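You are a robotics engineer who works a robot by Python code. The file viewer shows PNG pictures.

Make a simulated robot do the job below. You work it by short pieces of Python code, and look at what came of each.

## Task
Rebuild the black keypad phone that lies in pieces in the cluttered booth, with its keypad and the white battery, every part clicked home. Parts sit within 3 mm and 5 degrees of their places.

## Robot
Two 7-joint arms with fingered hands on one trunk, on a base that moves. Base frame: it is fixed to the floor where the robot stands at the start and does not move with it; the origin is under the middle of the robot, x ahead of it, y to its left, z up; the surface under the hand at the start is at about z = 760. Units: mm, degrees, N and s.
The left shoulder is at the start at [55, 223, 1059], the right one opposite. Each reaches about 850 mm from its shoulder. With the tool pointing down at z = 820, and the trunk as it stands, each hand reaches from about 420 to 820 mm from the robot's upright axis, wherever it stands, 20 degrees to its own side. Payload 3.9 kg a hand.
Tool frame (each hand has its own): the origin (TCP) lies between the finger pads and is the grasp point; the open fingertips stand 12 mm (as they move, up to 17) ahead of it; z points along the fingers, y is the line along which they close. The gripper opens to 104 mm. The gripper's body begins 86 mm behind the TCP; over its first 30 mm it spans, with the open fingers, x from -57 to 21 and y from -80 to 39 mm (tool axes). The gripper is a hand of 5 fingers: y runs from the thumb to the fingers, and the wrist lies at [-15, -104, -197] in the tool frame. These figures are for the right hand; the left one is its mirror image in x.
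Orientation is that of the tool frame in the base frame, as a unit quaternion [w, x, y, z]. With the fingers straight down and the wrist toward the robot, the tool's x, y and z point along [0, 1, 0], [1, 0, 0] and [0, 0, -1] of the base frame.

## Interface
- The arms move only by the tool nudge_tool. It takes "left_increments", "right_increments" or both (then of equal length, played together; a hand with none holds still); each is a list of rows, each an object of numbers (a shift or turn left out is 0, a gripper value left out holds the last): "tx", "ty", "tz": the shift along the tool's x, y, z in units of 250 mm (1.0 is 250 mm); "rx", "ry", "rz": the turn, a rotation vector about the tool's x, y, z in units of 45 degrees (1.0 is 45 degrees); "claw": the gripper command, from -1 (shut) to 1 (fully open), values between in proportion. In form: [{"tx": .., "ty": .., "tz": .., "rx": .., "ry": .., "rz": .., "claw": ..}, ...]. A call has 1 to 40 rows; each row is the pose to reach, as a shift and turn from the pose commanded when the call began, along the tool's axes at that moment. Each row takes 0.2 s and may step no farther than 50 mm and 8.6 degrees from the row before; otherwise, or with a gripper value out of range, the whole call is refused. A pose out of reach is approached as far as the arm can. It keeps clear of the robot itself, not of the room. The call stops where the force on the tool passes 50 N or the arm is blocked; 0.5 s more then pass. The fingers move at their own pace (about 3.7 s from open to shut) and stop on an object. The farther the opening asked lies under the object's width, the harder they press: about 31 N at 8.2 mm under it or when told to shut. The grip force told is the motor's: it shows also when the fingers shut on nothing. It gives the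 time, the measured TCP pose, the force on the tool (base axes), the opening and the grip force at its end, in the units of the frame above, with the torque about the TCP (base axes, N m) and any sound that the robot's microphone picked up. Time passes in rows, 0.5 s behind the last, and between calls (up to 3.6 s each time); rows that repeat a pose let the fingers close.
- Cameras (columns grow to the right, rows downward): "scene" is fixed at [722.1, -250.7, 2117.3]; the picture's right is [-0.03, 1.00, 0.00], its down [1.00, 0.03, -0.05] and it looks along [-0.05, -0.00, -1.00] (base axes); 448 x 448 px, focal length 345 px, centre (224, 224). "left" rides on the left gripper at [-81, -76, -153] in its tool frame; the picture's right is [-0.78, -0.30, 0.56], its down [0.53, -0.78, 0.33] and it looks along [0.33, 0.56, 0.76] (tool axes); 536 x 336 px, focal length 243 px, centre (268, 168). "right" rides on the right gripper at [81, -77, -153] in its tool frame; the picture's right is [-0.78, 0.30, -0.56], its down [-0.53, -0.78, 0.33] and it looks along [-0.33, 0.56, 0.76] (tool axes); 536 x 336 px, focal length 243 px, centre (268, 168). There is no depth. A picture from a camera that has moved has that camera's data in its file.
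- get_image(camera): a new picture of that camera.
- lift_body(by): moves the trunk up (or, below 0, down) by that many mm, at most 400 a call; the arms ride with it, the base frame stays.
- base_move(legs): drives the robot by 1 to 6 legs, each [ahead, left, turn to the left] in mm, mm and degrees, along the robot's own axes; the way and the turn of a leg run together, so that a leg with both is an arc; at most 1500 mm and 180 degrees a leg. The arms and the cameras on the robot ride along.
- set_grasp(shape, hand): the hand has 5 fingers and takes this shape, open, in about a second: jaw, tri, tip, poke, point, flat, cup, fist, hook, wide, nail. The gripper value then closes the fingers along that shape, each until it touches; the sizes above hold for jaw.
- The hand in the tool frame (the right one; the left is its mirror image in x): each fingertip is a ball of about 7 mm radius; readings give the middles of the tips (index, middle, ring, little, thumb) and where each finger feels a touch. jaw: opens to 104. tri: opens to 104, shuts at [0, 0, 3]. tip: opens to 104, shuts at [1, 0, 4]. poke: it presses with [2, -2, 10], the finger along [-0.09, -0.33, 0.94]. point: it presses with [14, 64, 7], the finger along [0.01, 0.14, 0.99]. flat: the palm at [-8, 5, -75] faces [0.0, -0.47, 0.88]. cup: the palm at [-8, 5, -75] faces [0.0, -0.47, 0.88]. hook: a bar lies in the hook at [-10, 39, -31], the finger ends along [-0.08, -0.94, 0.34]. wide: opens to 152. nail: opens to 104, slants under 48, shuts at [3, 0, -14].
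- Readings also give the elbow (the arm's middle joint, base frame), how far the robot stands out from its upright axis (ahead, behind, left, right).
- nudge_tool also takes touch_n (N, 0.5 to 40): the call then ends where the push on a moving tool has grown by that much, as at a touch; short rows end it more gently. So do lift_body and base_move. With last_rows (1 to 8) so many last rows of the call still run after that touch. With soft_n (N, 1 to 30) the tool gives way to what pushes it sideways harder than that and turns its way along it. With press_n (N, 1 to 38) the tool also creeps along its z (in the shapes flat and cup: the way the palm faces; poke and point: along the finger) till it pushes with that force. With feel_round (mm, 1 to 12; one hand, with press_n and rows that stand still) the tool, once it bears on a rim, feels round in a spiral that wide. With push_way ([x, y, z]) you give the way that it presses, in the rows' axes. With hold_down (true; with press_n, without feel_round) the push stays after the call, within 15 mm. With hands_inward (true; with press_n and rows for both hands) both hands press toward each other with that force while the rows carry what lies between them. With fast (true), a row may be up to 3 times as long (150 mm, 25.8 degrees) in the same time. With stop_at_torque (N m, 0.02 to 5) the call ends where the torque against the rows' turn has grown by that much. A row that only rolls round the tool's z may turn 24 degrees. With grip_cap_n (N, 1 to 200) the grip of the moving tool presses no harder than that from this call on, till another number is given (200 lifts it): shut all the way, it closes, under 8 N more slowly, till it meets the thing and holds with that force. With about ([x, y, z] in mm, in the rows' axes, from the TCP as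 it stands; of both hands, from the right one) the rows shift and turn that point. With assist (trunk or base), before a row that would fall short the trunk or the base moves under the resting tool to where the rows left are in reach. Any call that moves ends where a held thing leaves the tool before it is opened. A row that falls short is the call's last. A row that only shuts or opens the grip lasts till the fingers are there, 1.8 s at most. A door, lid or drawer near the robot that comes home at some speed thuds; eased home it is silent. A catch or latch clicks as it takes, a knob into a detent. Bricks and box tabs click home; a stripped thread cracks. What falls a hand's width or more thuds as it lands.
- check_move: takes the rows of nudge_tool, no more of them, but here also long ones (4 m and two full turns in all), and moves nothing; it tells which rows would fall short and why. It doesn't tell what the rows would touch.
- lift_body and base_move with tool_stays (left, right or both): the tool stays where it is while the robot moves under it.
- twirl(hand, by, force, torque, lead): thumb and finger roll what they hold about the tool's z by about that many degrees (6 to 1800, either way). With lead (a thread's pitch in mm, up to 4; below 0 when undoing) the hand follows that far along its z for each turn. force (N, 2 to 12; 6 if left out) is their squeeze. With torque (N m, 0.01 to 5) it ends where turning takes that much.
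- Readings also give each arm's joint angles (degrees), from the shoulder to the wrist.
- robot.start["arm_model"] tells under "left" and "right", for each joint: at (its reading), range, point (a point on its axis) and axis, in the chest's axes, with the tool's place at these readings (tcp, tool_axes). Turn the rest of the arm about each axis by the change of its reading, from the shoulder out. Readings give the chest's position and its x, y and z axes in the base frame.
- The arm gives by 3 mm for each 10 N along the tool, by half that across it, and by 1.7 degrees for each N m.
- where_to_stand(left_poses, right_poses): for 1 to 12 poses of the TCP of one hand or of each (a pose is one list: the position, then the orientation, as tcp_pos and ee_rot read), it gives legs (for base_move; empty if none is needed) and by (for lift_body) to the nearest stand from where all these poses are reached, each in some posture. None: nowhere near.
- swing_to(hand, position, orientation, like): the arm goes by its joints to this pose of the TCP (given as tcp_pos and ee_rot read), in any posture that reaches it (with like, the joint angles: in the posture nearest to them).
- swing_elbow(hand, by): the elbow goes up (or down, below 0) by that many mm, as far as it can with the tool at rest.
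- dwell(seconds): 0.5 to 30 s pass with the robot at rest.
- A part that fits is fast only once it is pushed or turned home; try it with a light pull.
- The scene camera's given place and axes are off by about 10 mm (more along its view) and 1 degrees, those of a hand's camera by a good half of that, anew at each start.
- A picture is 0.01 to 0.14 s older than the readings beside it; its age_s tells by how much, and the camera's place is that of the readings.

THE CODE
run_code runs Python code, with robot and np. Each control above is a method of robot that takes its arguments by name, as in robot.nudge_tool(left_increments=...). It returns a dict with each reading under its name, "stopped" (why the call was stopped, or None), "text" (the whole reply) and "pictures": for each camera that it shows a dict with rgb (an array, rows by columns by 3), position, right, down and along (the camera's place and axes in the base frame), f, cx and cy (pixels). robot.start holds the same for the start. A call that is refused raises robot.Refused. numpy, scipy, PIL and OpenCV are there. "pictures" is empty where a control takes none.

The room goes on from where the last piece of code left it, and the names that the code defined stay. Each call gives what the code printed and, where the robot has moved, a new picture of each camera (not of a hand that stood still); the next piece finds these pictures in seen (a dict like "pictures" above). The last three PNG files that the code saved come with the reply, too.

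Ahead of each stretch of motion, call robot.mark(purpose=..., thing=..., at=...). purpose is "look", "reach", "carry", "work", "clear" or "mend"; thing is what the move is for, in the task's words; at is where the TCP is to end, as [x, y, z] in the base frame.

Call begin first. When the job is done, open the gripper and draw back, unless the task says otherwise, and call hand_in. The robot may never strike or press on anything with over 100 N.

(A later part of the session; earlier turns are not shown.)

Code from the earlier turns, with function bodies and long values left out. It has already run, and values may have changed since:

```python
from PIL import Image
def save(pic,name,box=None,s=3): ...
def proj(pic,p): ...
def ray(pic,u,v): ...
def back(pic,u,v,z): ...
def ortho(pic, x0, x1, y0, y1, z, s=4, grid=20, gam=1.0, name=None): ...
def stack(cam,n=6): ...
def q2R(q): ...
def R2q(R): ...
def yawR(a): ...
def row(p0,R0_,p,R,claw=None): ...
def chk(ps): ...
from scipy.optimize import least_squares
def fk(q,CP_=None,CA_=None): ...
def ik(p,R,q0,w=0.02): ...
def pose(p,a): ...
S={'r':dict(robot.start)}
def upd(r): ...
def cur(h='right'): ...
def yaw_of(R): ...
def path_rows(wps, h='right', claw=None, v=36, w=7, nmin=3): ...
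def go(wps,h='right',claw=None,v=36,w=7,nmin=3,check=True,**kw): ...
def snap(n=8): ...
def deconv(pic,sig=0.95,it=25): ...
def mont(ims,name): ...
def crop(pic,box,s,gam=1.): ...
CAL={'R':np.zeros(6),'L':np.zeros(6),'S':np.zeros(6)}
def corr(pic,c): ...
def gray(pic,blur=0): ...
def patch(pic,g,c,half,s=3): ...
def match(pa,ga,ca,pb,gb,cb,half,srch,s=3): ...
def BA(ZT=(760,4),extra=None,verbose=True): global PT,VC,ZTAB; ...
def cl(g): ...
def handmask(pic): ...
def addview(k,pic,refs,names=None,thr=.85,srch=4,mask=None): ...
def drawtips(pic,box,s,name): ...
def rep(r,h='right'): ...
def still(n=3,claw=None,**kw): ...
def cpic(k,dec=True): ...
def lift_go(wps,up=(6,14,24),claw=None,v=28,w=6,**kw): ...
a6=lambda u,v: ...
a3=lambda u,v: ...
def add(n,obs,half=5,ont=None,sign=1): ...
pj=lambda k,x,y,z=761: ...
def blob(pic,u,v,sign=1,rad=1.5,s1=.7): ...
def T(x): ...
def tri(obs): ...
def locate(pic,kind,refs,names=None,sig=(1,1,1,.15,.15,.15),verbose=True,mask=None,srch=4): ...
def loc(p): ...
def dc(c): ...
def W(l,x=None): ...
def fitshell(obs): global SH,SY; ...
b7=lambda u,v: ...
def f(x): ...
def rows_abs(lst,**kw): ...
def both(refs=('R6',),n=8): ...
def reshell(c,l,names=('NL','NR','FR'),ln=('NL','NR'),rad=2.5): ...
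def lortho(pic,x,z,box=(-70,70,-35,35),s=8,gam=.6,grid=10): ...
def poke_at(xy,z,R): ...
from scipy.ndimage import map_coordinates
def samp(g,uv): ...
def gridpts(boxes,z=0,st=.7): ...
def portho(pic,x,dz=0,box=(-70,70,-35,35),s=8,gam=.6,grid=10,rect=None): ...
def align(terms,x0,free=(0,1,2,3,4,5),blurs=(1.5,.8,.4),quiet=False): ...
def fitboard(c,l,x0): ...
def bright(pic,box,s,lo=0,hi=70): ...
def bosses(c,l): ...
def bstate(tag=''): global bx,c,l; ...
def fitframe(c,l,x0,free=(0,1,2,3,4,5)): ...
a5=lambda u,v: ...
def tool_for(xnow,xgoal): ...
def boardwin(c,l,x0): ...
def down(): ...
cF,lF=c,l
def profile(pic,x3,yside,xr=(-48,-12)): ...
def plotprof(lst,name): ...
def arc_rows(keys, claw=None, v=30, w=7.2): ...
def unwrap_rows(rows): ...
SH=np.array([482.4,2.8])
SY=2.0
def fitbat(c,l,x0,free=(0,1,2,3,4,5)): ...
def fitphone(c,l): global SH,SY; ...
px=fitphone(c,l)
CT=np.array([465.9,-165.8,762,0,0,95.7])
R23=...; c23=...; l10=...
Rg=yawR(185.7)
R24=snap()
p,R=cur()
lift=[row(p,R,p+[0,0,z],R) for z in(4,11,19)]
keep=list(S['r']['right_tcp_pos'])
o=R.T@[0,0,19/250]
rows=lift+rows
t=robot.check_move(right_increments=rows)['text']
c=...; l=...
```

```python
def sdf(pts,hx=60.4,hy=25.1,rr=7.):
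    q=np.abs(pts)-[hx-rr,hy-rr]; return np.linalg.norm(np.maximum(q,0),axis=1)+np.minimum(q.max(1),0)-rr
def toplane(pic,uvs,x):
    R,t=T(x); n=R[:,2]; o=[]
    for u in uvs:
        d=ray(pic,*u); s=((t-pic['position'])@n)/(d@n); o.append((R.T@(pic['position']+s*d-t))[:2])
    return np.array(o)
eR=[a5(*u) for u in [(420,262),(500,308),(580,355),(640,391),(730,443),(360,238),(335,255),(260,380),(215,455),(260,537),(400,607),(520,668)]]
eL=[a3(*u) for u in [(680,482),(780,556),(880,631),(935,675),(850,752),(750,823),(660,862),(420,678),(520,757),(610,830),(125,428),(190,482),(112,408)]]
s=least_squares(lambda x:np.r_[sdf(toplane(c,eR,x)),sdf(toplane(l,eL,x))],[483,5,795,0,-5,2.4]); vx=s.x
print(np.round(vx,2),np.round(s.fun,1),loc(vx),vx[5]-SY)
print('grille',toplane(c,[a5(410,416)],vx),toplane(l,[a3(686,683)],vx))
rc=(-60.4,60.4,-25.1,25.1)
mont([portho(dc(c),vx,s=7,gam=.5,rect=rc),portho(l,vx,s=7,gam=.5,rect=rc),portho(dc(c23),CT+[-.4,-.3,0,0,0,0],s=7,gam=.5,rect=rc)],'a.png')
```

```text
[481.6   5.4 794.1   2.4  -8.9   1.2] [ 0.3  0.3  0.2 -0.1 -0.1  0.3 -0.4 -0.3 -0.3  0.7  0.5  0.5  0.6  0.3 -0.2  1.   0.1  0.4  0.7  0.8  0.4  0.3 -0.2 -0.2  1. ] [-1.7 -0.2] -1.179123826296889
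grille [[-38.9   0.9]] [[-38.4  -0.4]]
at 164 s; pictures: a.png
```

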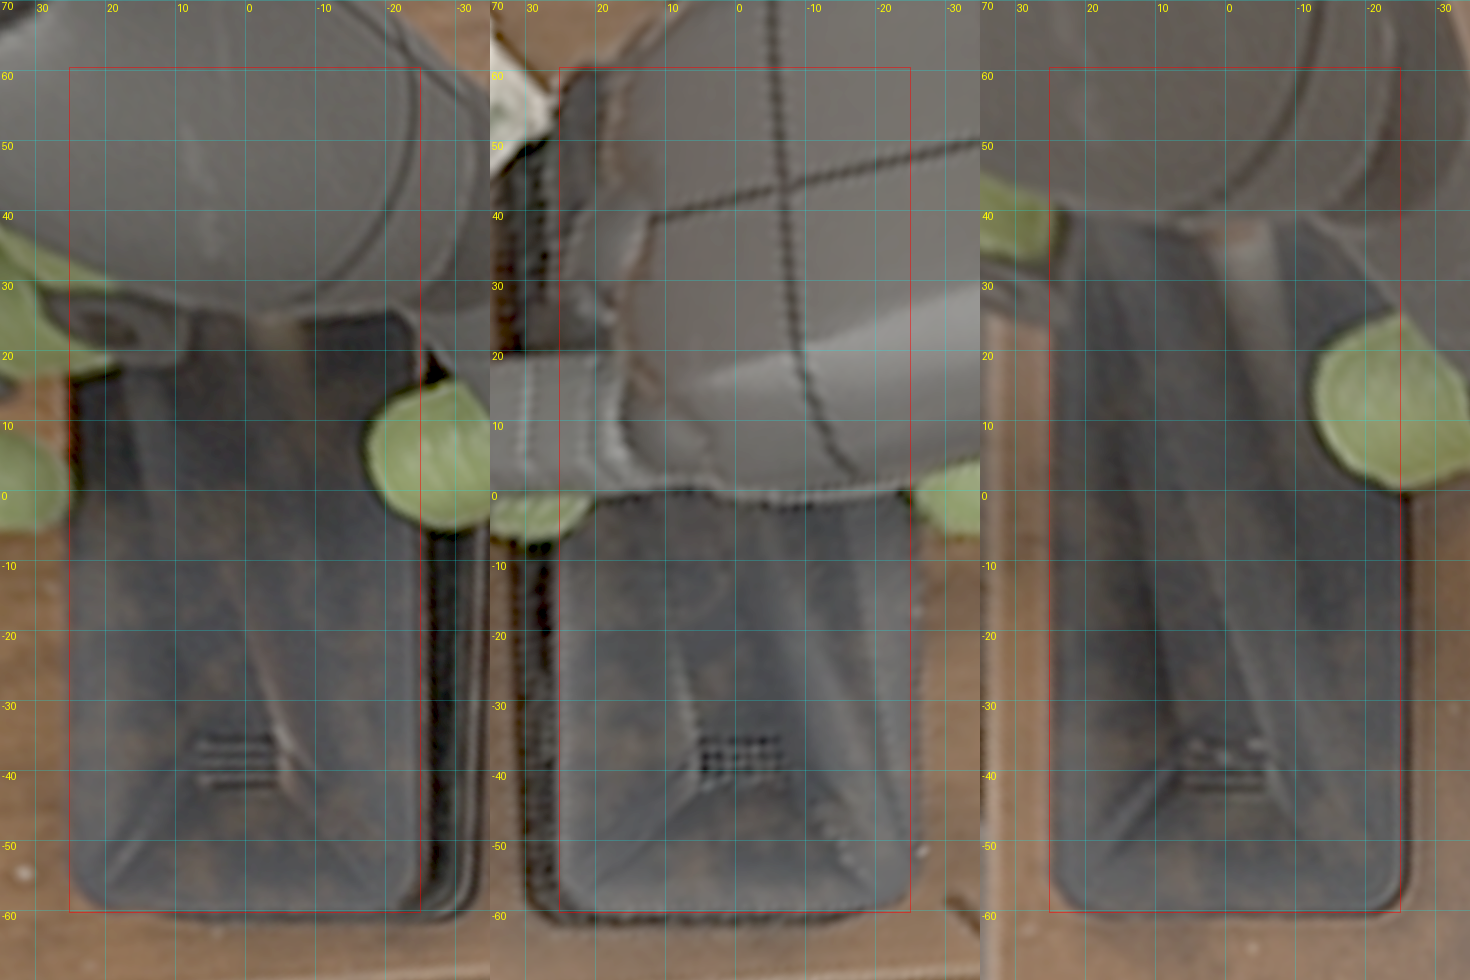

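```python
cV,lV,vV=c,l,vx.copy()
goal=np.array([SH[0],SH[1],784.5,0,0,SY])
r=go([tool_for(vx,goal)],v=4,w=2.5)
c,l=both()
vR=gridpts([(-46,-32,-11,11),(-58,-10,21,29),(-30,-8,-20,18),(-58,-47,-20,20),(-50,-8,-26.5,-20)],st=.6)
vL=gridpts([(-46,-32,-11,11),(-56,-8,-30,-21),(-50,-10,20,26.5),(-60.5,-50,-20,20)],st=.6)
def fitcover(c,l,x0):
    x=align([(cV,vV,c,vR,0,0),(lV,vV,l,vL,0,0)],x0,blurs=(1.5,.8)); R,t=T(x)
    print('centre',loc(t),'near',loc(t+R@[-60,0,0]),'far',loc(t+R@[60,0,0]),'z near/far',(t+R@[-60,0,0])[2].round(1),(t+R@[60,0,0])[2].round(1)); return x
vx=fitcover(c,l,goal)
mont([portho(dc(c),vx,s=7,gam=.5,rect=rc),portho(l,vx,s=7,gam=.5,rect=rc),portho(l,px,s=7,gam=.5,rect=rc)],'a.png')
```

```text
t 166.3 | p [484.7   5.8 778.8] yaw 93.6 z [-8.7 -2.7] F [-0.2, 0.1, -0.7] gap 43.7 grip 4.7 tips [1.3, 30.5, -12.9] [0.0, -29.7, -13.8]
    right_touch: [[-2.3, 26.3, -7.3], -, -, -, [-2.4, -25.1, -7.4]]
R ['card', 'sq0', 'sq1', 'sq2', 'sq6'] shift [-0.7  1.2] rms 0.05
L ['chip', 'sq1', 'sq3'] shift [-0.2 -0.1] rms 0.12
pose [483.71   6.52 785.06   0.74  -0.13   2.81] ncc [0.91 0.89 0.78 0.99 0.99 0.82 0.88 0.9  0.94]
centre [0.5 0.8] near [-59.5   0.4] far [60.5  1.2] z near/far 784.9 785.2
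at 166 s; pictures: scene, right, a.png
```

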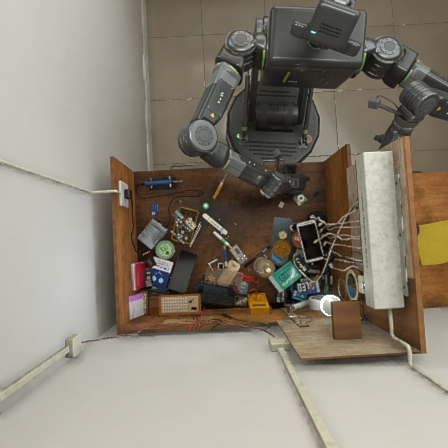

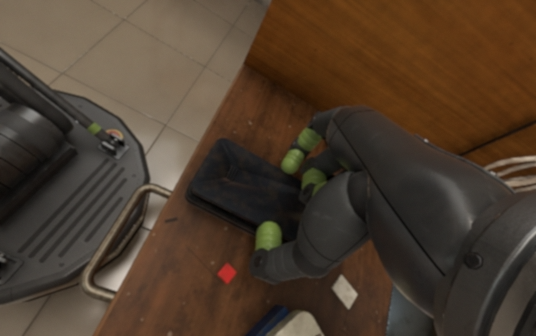

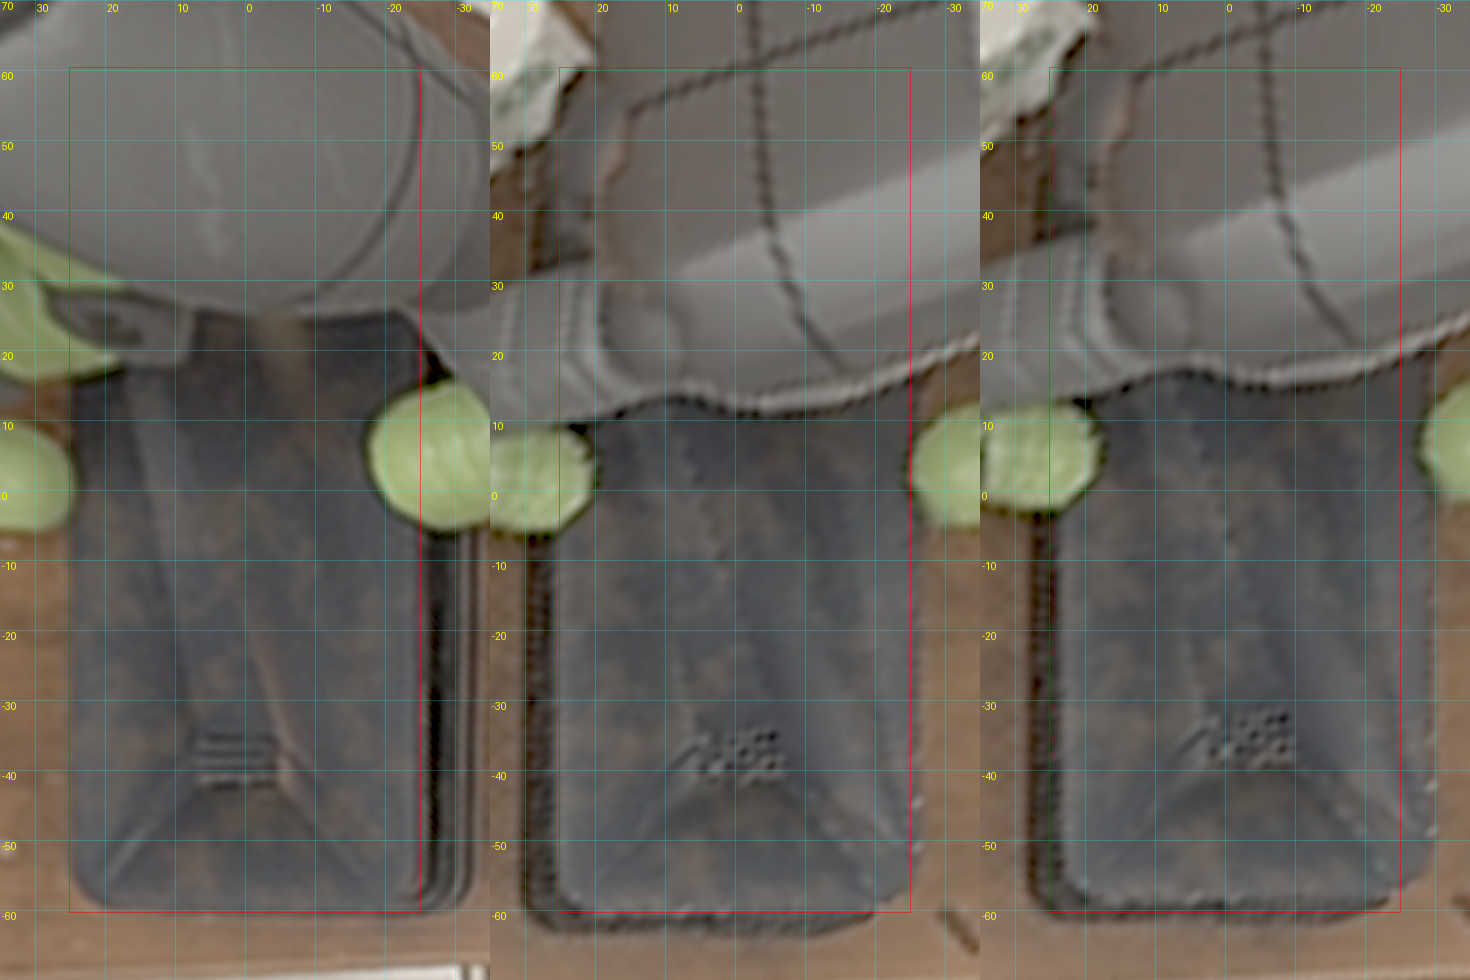

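```python
g1=np.array([SH[0],SH[1],781,0,0,SY]); g2=g1.copy(); g2[2]=771
p=cur()[0]
r=go([tool_for(vx,g1),tool_for(vx,g2)],v=2,w=1,touch_n=2)
g1[2]=vx[2]+cur()[0][2]-p[2]
c,l=both(); vx=fitcover(c,l,g1)
mont([portho(dc(c),vx,s=7,gam=.5,rect=rc),portho(l,vx,s=7,gam=.5,rect=rc),portho(l10,px,s=7,gam=.5,rect=rc)],'a.png')
```

```text
t 168.4 | p [482.6   4.7 771.8] yaw 93.1 z [-8.7 -3.1] F [0.0, 0.1, 0.5] gap 44.1 grip 5.3 tips [1.3, 30.5, -12.9] [0.0, -29.7, -13.8]
    right_touch: [[-3.1, 26.0, -7.9], -, -, -, [-1.6, -25.3, -6.5]]
    heard: snap
    stopped in row 8 (right hand): the force on the tool changed by as much as was asked; the commanded pose now lies on the row's line, as far along as the tool got
R ['card', 'sq0', 'sq1', 'sq2', 'sq6'] shift [-0.6  0.7] rms 0.09
L ['sq1', 'sq3'] shift [-0.2 -0.5] rms 0.05
pose [482.25   6.1  778.91  -0.8   -0.19   2.37] ncc [0.86 0.89 0.76 0.99 0.91 0.77 0.85 0.91 0.92]
centre [-1.   0.4] near [-61.    0.5] far [59.   0.3] z near/far 778.7 779.1
at 168 s; pictures: scene, right, a.png
```

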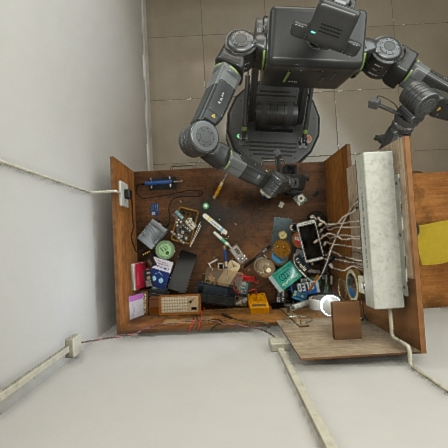

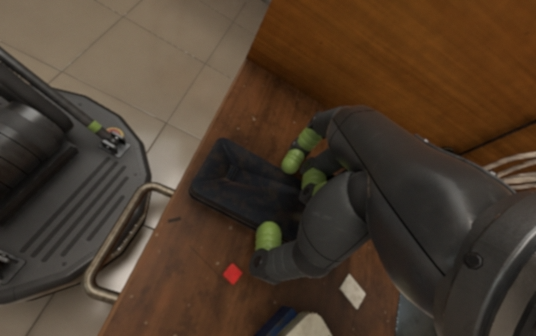

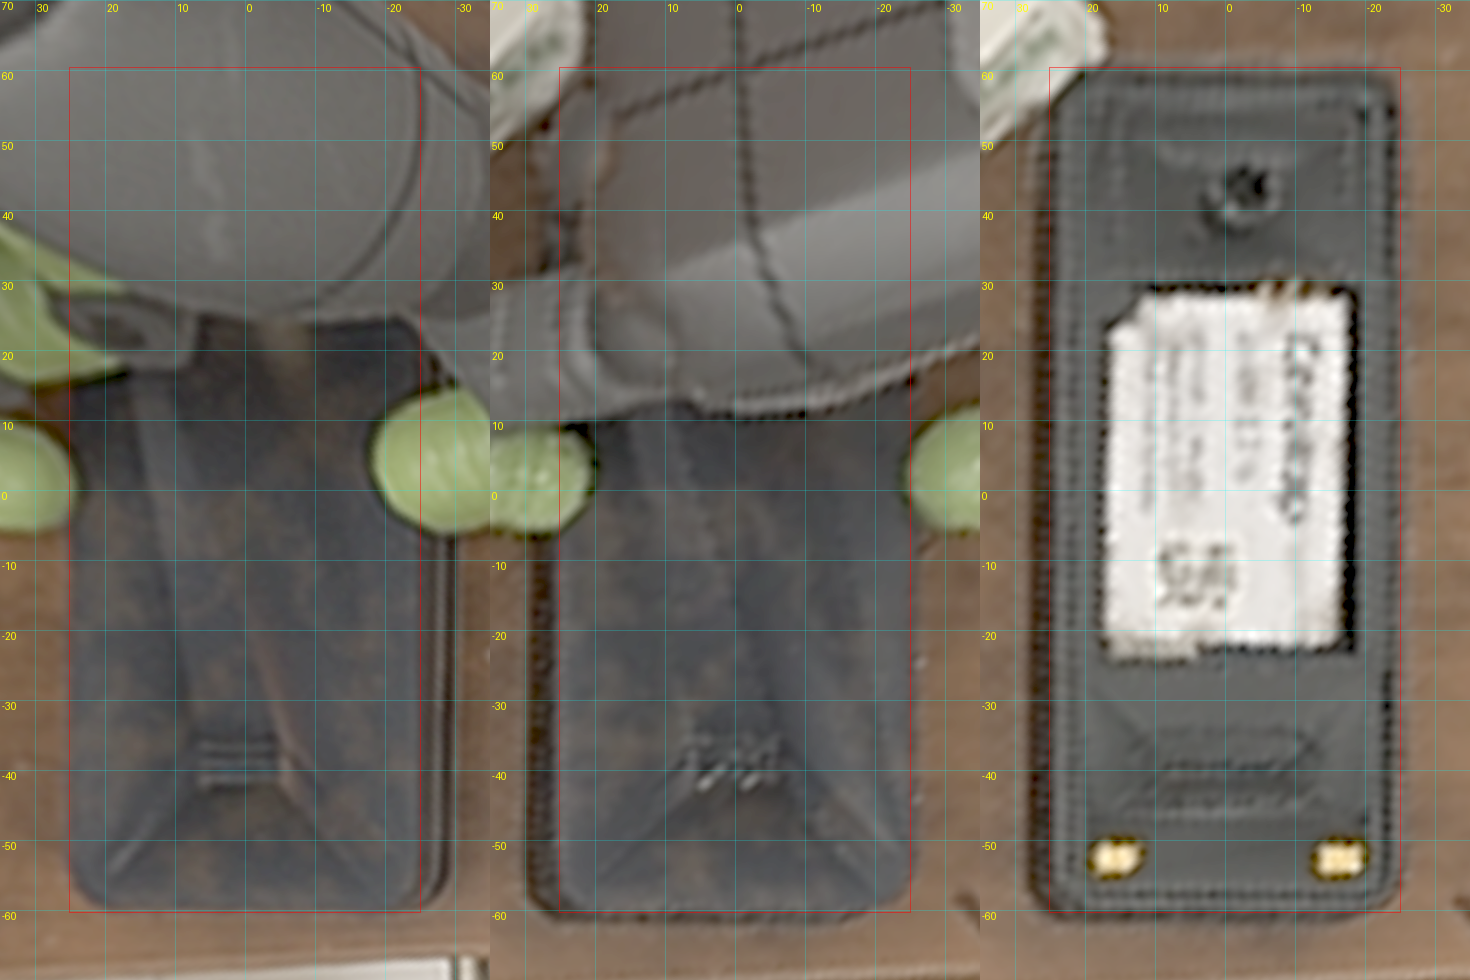

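```python
def profile(pic,x3,yside,xr=(-48,-12)):
    zs=np.arange(755,785,.1); xs=np.arange(xr[0],xr[1],.5)
    X,Z=np.meshgrid(xs,zs); P_=W(np.c_[X.ravel(),np.full(X.size,yside),Z.ravel()],x3)
    g=(deconv(pic,it=40)['rgb'] if yside<0 else pic['f32']).astype(float); uv=proj(pic,P_)
    v=np.stack([map_coordinates(g[...,k],[uv[:,1]-.5,uv[:,0]-.5],order=3) for k in range(3)],1).reshape(len(zs),len(xs),3).mean(1)
    return zs,v
m0=np.zeros((336,536),np.uint8)
c23r=locate(R23,'R',['R6','R4','R3','R2'],names=['chip','sq6','sp0','sp2','sp9','sp10','sd'],sig=(2,2,1,.2,.2,.2),mask=m0,srch=5)
plotprof([profile(c,vx[[0,1,5]],-25),profile(cF,np.array([482.47,2.03,2.43]),-25),profile(c23r,px[[0,1,5]],-25,(5,25)),profile(l,vx[[0,1,5]],25),profile(l10,px[[0,1,5]],25)],'a.png')
mont([bright(R23,(355,255,435,336),10,0,60),bright(R24,(365,255,445,336),10,0,60)],'b.png')
mont([bright(c,(180,130,300,250),7,0,70),bright(l,(410,120,530,200),7,0,90)],'c.png')
```

```text
R ['chip', 'sp2', 'sd'] shift [ 0.5 -0.4] rms 0.18
at 168 s; pictures: a.png, b.png, c.png
```

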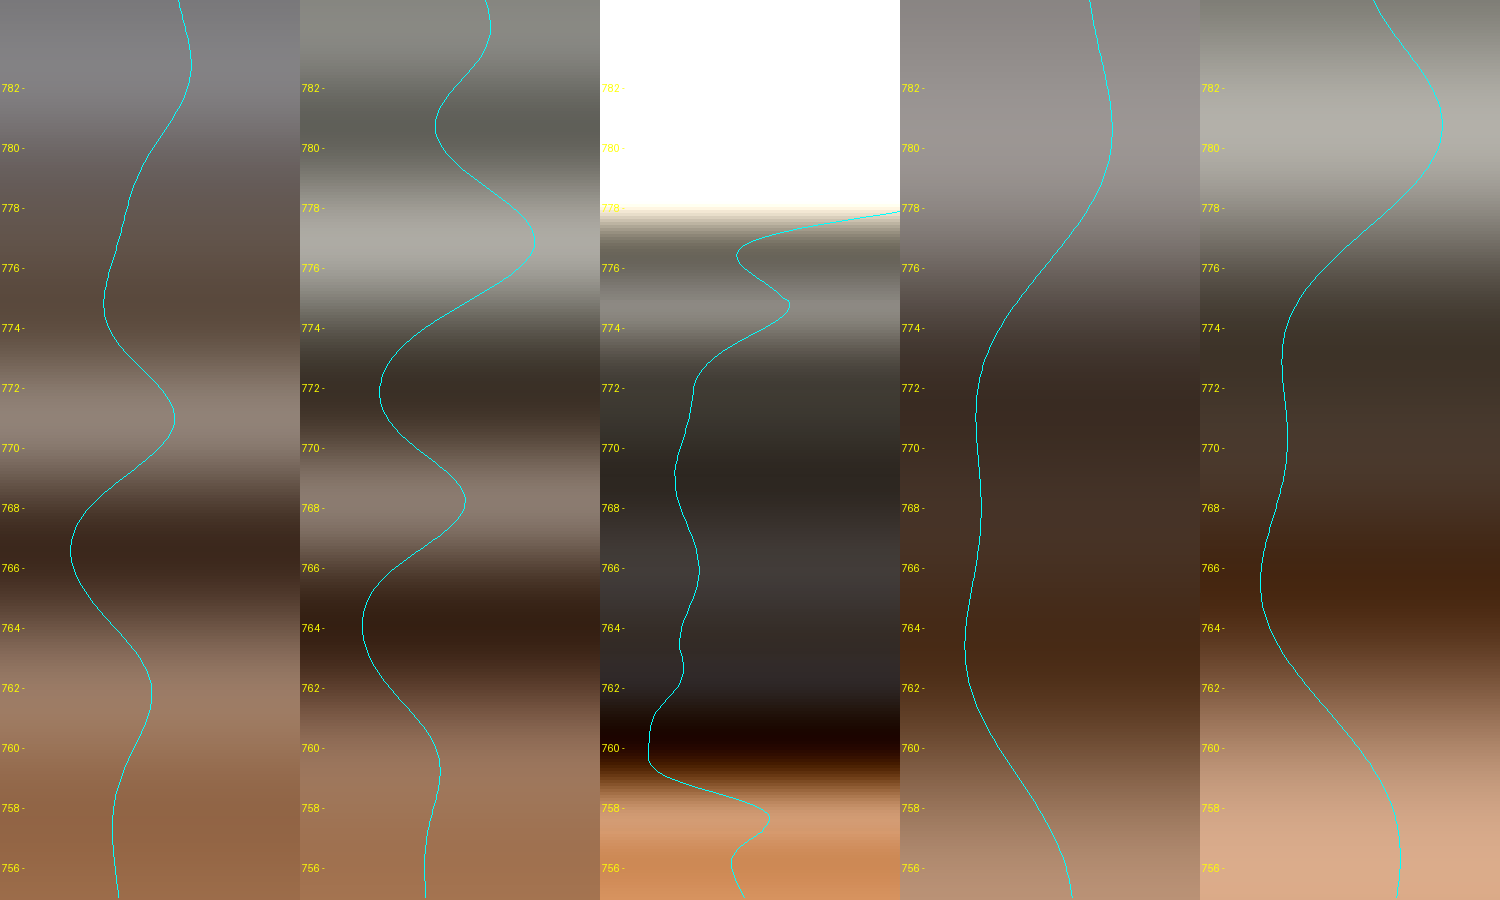

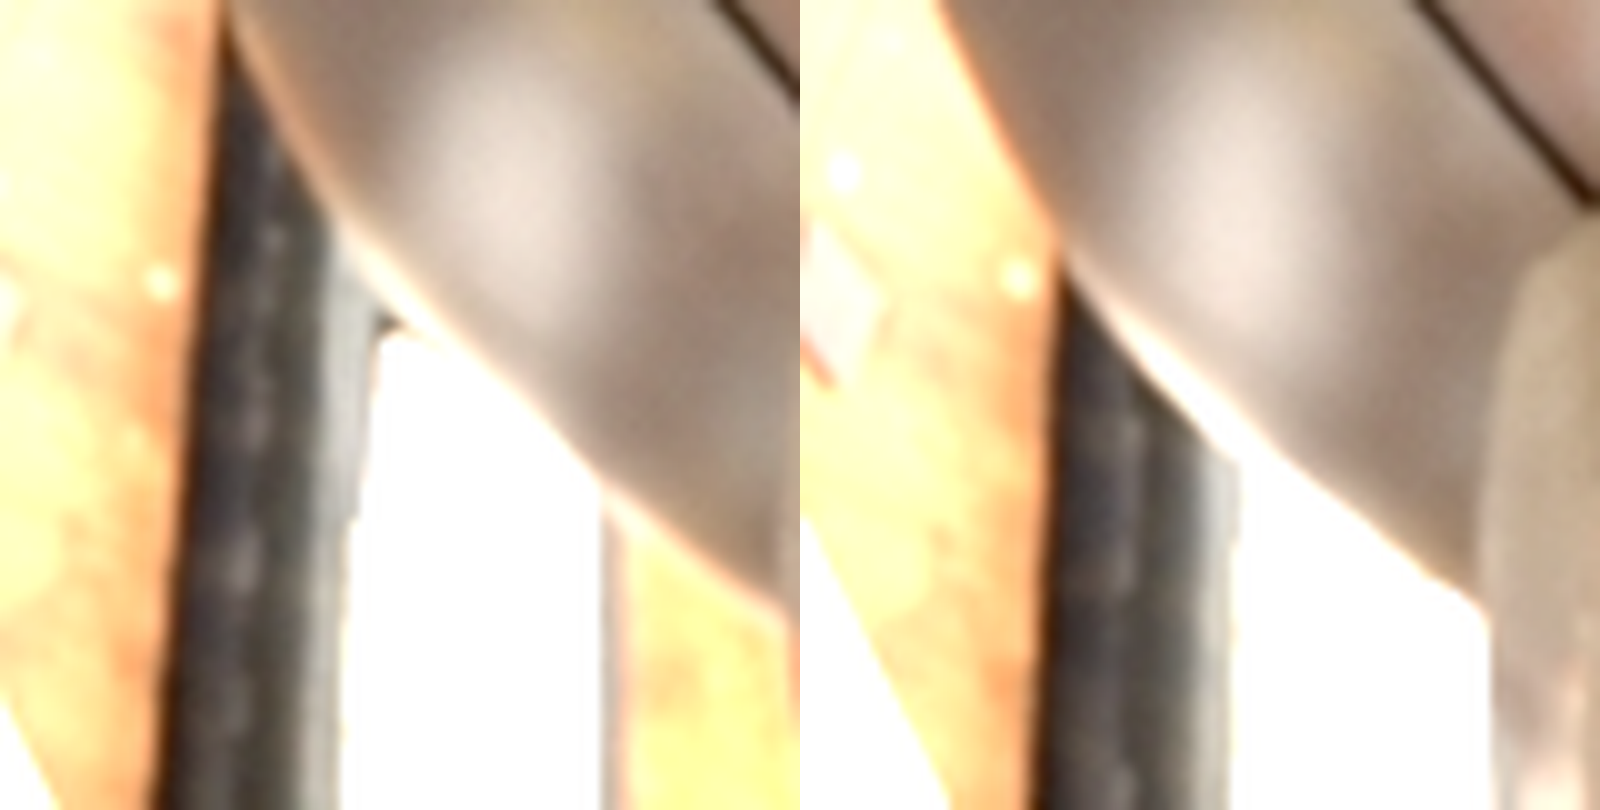

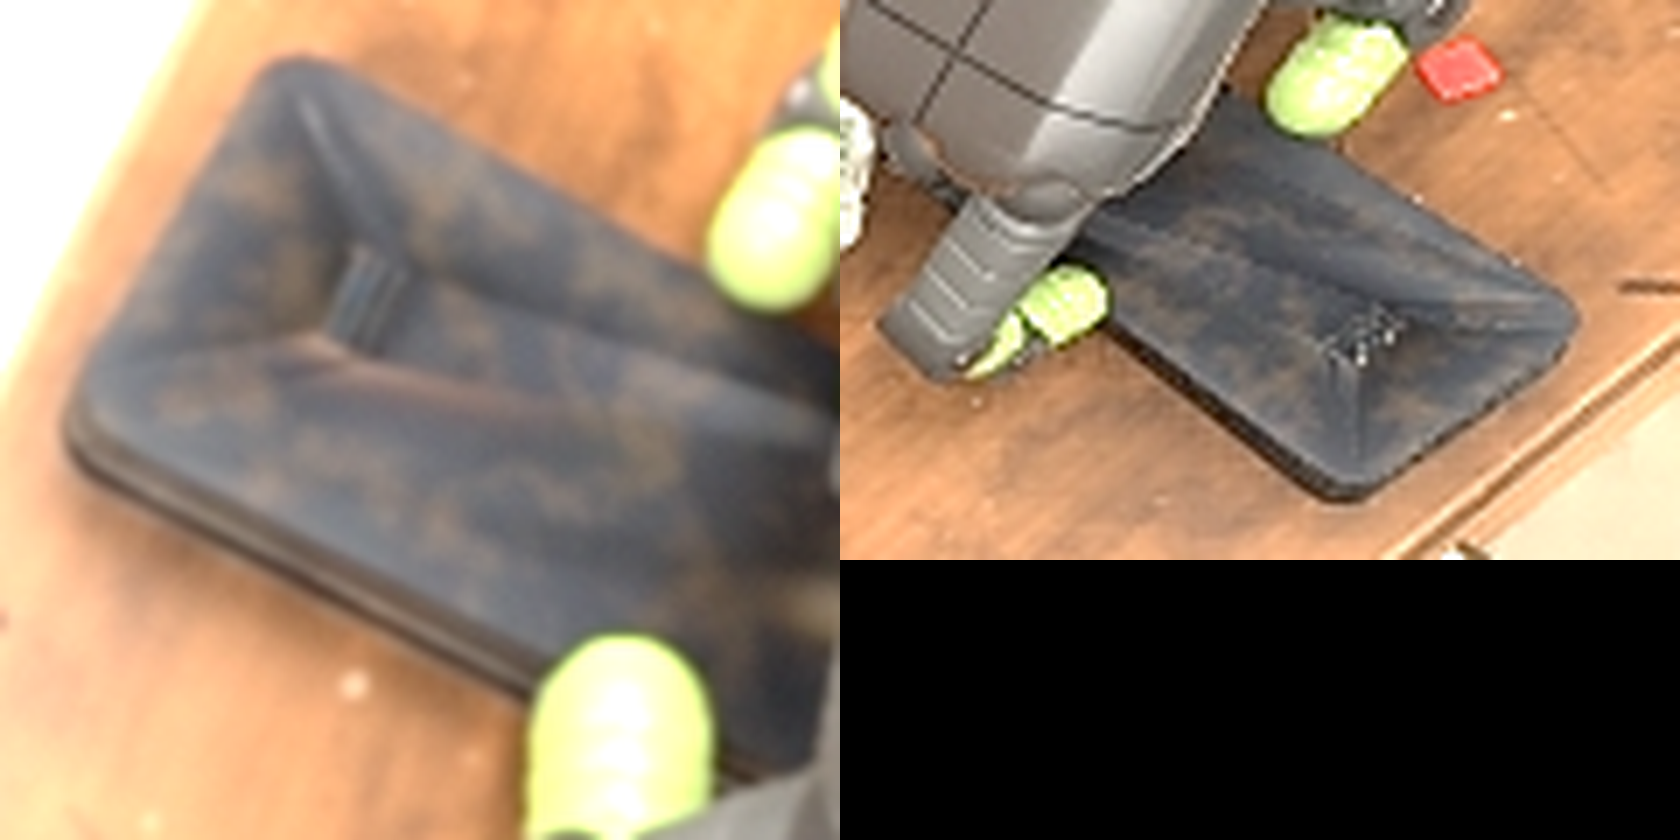

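```python
robot.mark(purpose='work',thing='phone back cover',at=[482.5,5,769])
r=still(8,press_n=10,push_way=down(),grip_cap_n=9)
c,l=both(); vx=fitcover(c,l,vx+[0,0,-1.5,0,0,0])
plotprof([profile(c,vx[[0,1,5]],-25),profile(cF,np.array([482.47,2.03,2.43]),-25),profile(l,vx[[0,1,5]],25),profile(l10,px[[0,1,5]],25)],'a.png')
mont([bright(c,(180,130,300,250),7,0,70),bright(l,(410,120,530,200),7,0,90)],'c.png')
```

```text
t 170.2 | p [483.1   4.3 770.5] yaw 93.1 z [-8.7 -3.3] F [-1.3, -0.7, 9.2] gap 44.3 grip 9.0 tips [2.1, 29.7, -14.9] [0.6, -30.6, -14.0]
    left_mean force: [0.21, -0.14, 0.05]
    right_mean force: [-1.1, -1.34, 8.01]
    right_touch: [[-2.3, 25.0, -9.6], -, -, -, [-0.6, -26.2, -5.4]]
R ['card', 'sq0', 'sq1', 'sq2', 'sq3', 'sq6'] shift [-0.1  0.6] rms 0.06
L ['sq1', 'sq3'] shift [-0.3 -0.4] rms 0.02
pose [482.39   5.59 777.41   3.21   0.23   2.51] ncc [0.8  0.88 0.79 0.99 0.89 0.89 0.83 0.9  0.92]
centre [-0.9 -0.1] near [-60.9  -0.2] far [59.1 -0. ] z near/far 777.7 777.2
at 170 s; pictures: scene, a.png, c.png
```

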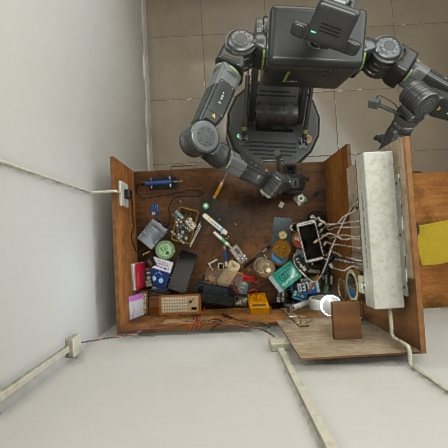

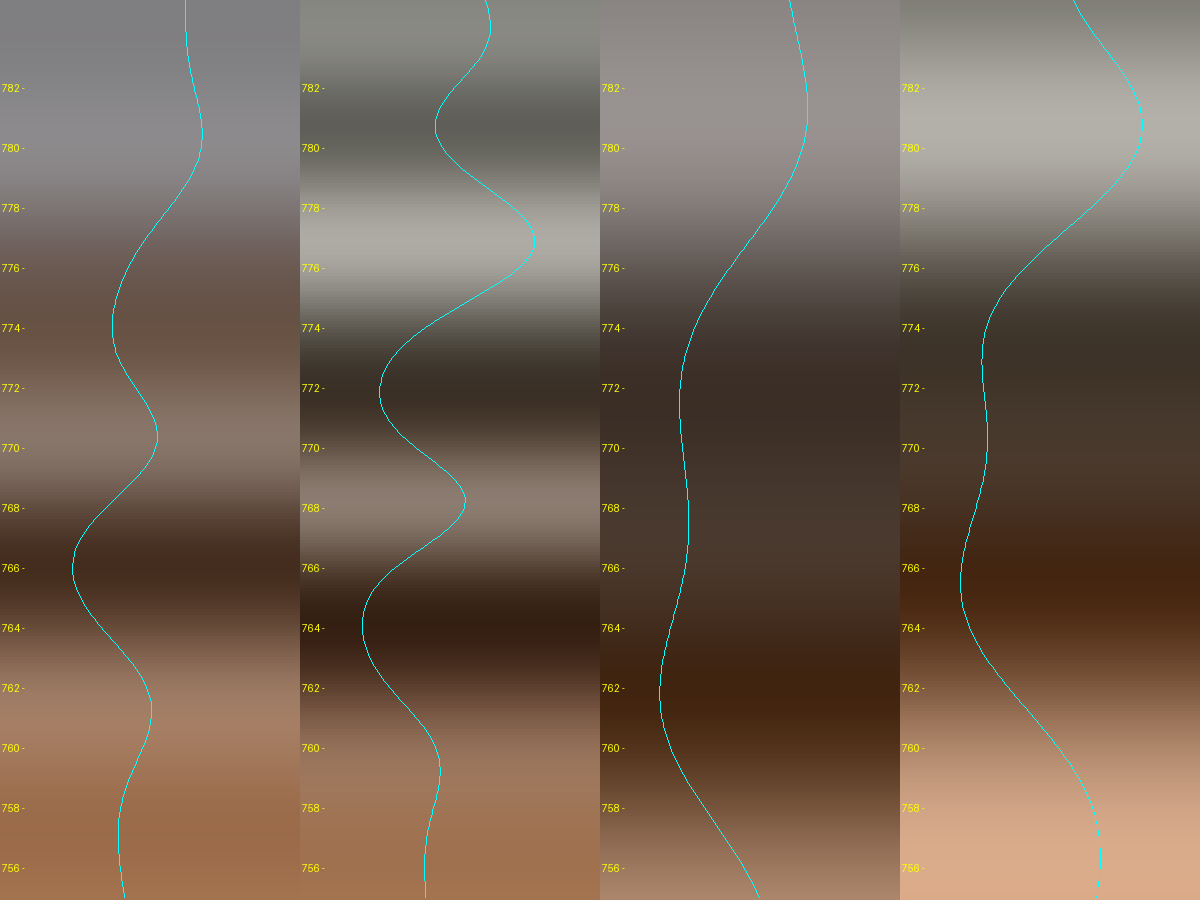

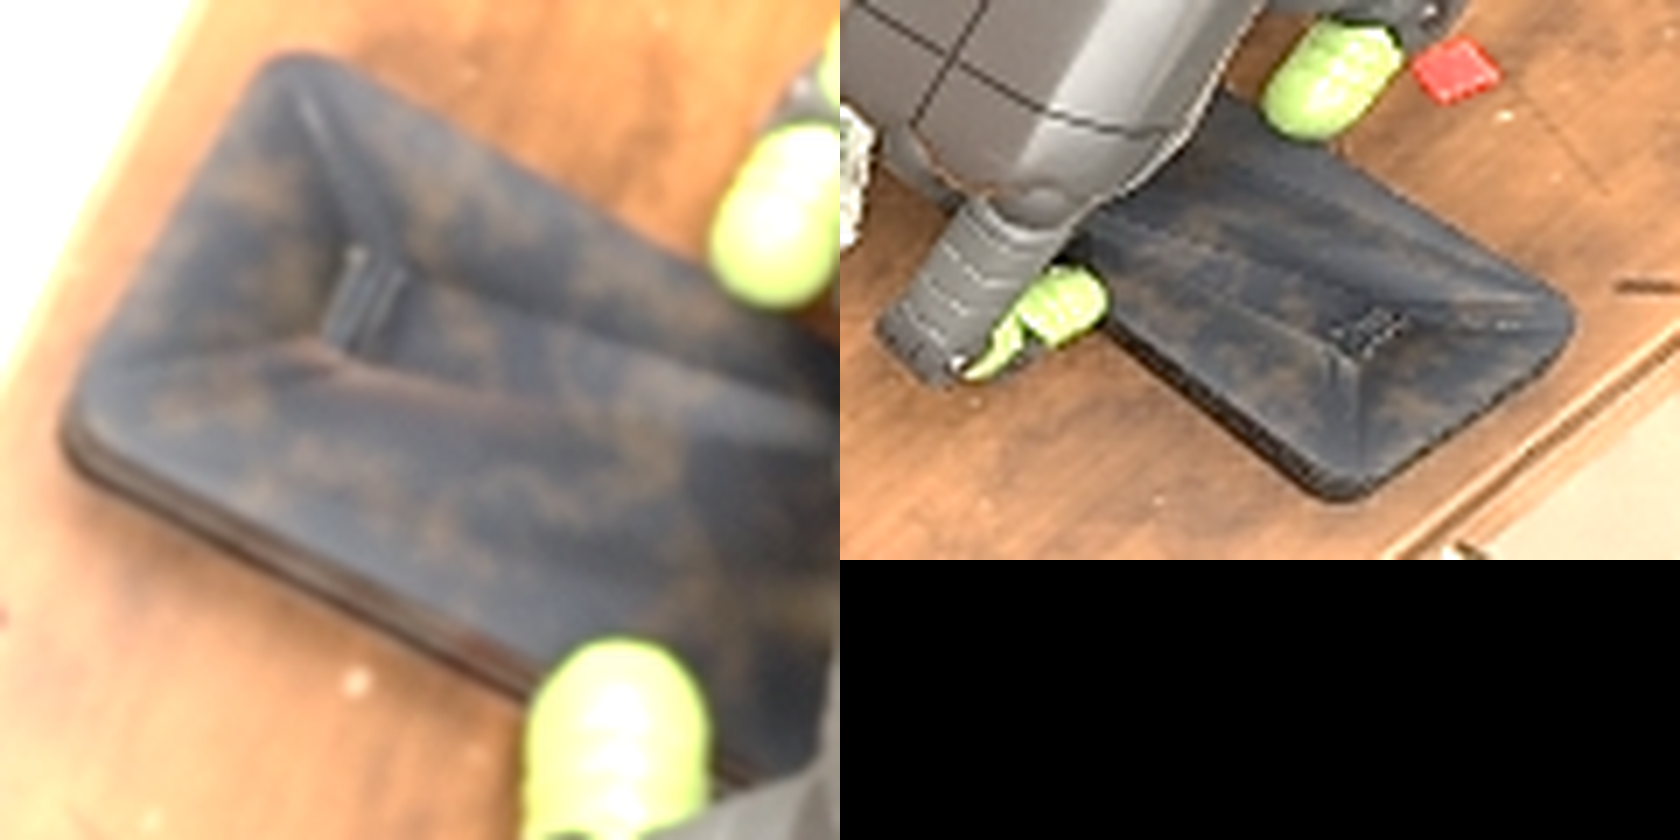

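```python
print(cur())
print(vx, SH, SY, px)
```

```text
(array([483.1,   4.3, 770.5]), array([[-1. , -0.1, -0.2],
       [-0. ,  1. , -0.1],
       [ 0.2, -0. , -1. ]]))
[482.4   5.6 777.4   3.2   0.2   2.5] [483.2   5.7] 2.4331975352357094 [483.2   5.7 774.4   0.    0.    2.4]
at 170 s; pictures: none, as the robot has not moved
```

```python
cA,lA=both()
sA,_=stack('scene',4)
Image.fromarray(lA['rgb']).resize((1072,672),Image.LANCZOS).save('a.png')
Image.fromarray(cA['rgb']).resize((1072,672),Image.LANCZOS).save('b.png')
print(proj(lA,np.array([482.5,5.6,775.])))
```

```text
R ['card', 'sq0', 'sq1', 'sq2', 'sq3', 'sq6'] shift [-0.1  0.6] rms 0.07
L ['sq1', 'sq3'] shift [-0.3 -0.4] rms 0.03
[459.3 151.4]
at 170 s; pictures: a.png, b.png
```

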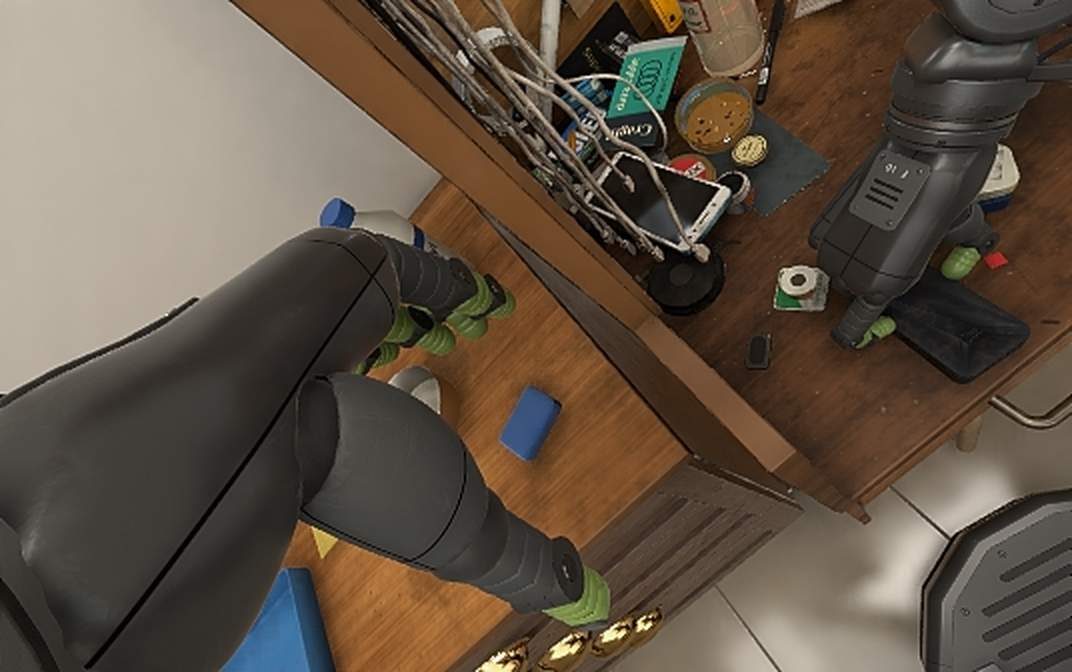

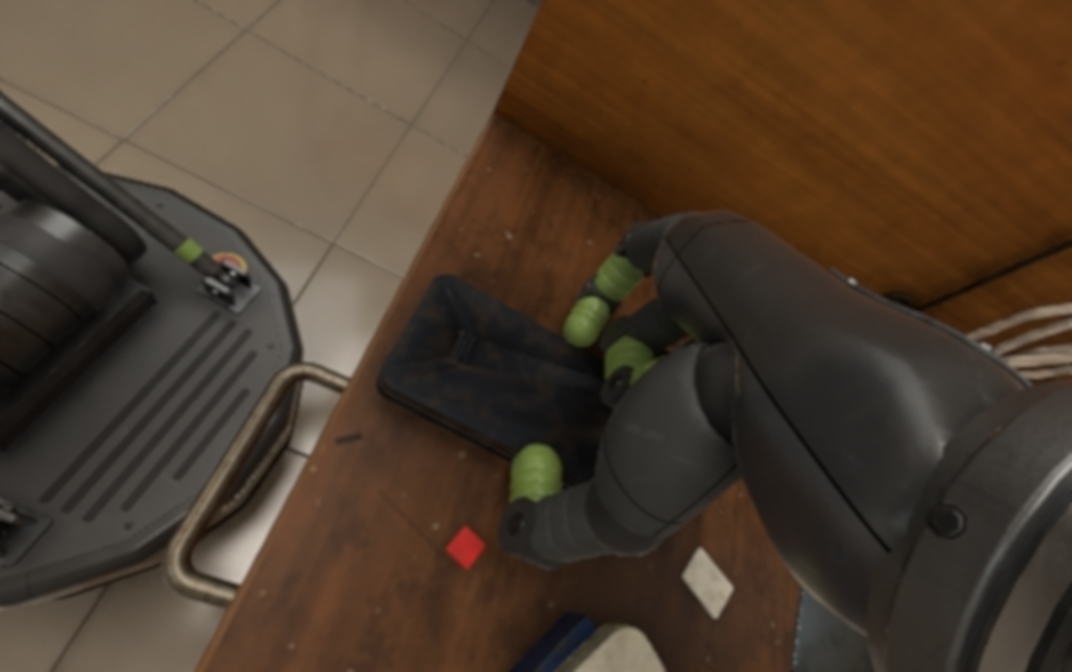

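```python
p,R=cur()
robot.mark(purpose='work',thing='back cover (light pull to check it is clicked home)',at=[float(p[0]),float(p[1]),float(p[2]+8)])
r=rows_abs([(p+[0,0,dz],None,None) for dz in (1,2,3,4,5,6,7,8)])
cB,lB=both()
mont([bright(lA,(415,110,535,205),7,0,130),bright(lB,(415,110,535,205),7,0,130)],'a.png')
mont([bright(cA,(170,120,330,280),5,0,130),bright(cB,(170,120,330,280),5,0,130)],'b.png')
vx2=fitcover(cB,lB,vx+np.array([0,0,3,0,0,0]))
print(vx2)
```

```text
t 172.0 | p [483.5   4.2 773. ] yaw 93.1 z [-8.8 -3.5] F [0.3, 0.0, 1.1] gap 46.4 grip 9.3 tips [1.2, 32.0, -12.8] [0.7, -28.2, -15.7]
    right_touch: [[-0.9, 28.2, -7.6], -, -, -, [-2.1, -23.2, -7.6]]
R ['card', 'sq0', 'sq1', 'sq2', 'sq3', 'sq6'] shift [-0.1  0.1] rms 0.08
L ['sq1', 'sq3'] shift [-0.2 -0.4] rms 0.06
pose [482.44   8.09 779.84  -2.82   0.2    1.99] ncc [0.89 0.88 0.71 0.98 0.91 0.77 0.81 0.89 0.9 ]
centre [-0.7  2.4] near [-60.7   2.9] far [59.3  1.9] z near/far 780.1 779.6
[482.4   8.1 779.8  -2.8   0.2   2. ]
at 172 s; pictures: scene, right, a.png, b.png
```

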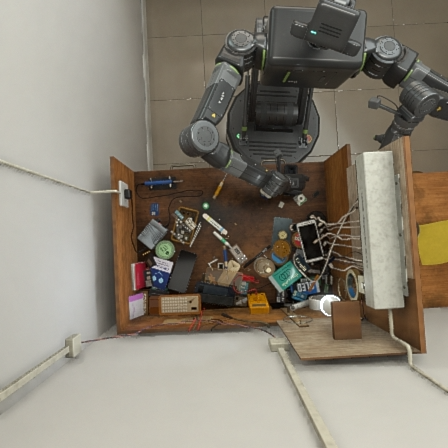

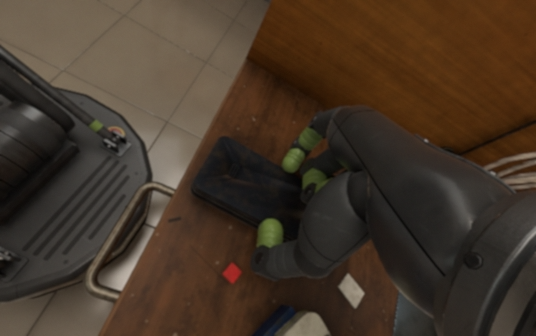

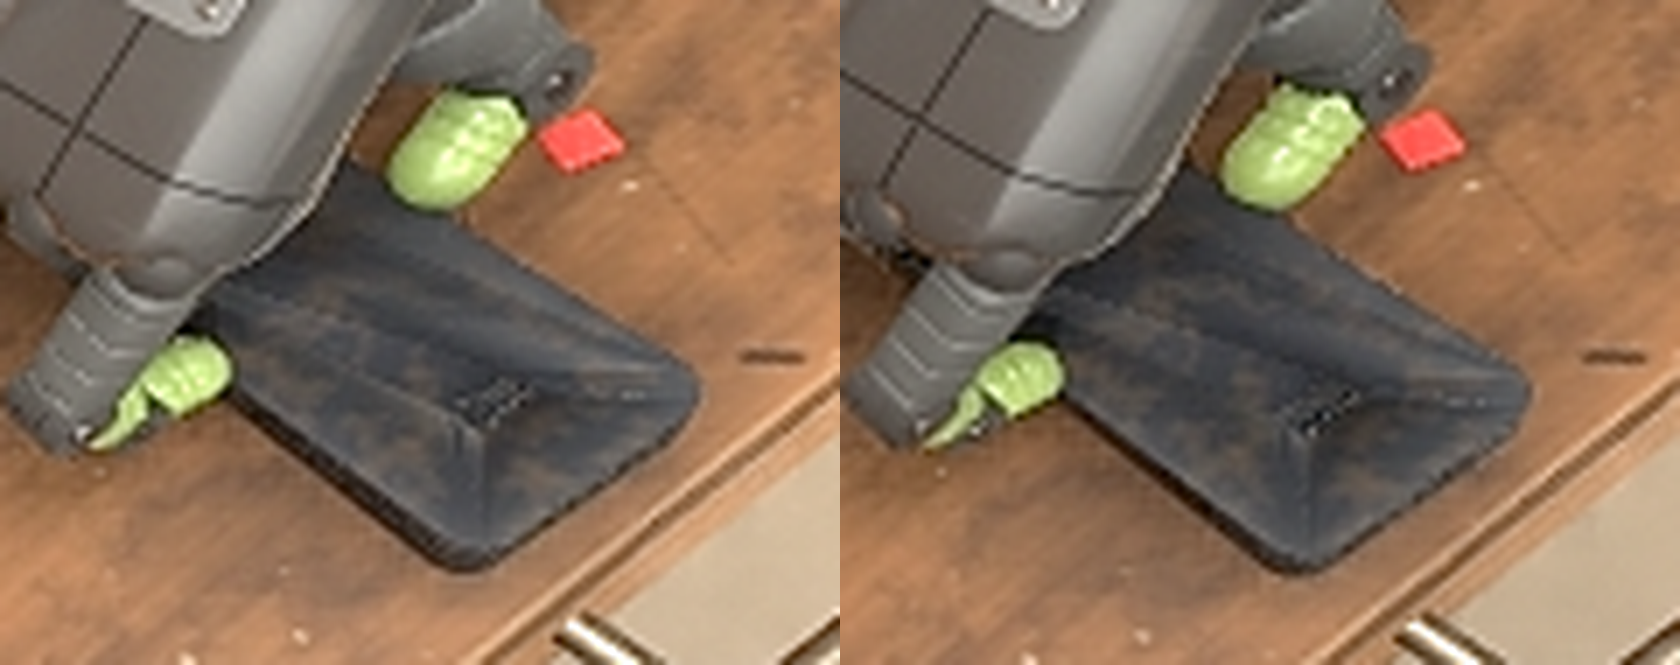

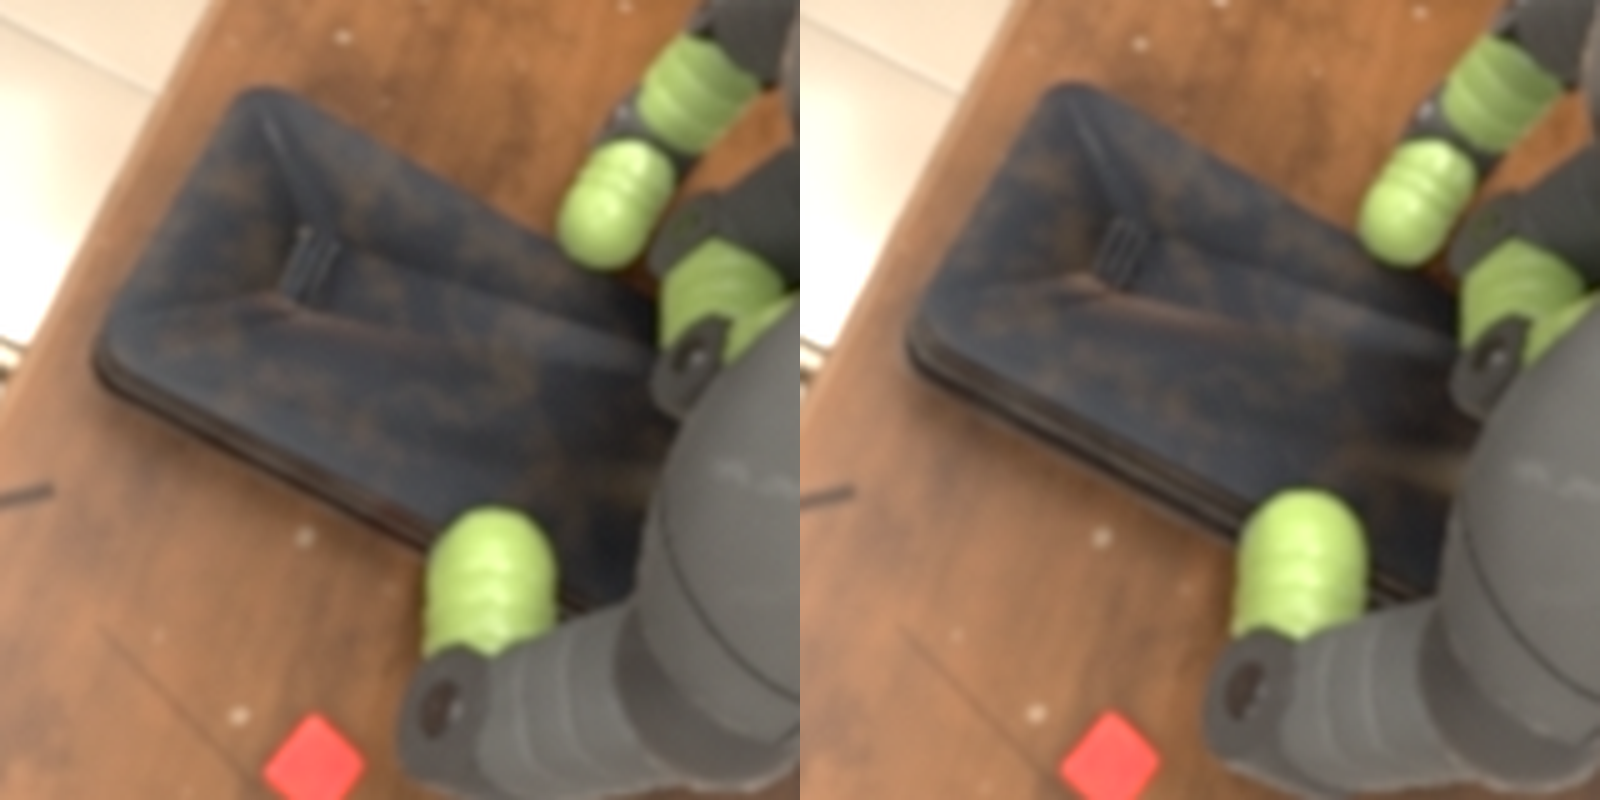

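```python
lB16,_=stack('left',16)
mont([bright(l10,(445,150,520,200),11,0,90),bright(lA,(445,150,520,200),11,0,90)],'a.png')
mont([bright(lA,(445,150,520,200),11,0,90),bright(lB16,(445,150,520,200),11,0,90)],'b.png')
cB16=snap(16)
mont([bright(cA,(180,165,265,240),10,0,90),bright(cB16,(180,165,265,240),10,0,90)],'c.png')
print(lB['position'],cB['position'])
```

```text
[ 362.2  137.3 1205.7] [430.4 -75.  941.8]
at 172 s; pictures: a.png, b.png, c.png
```

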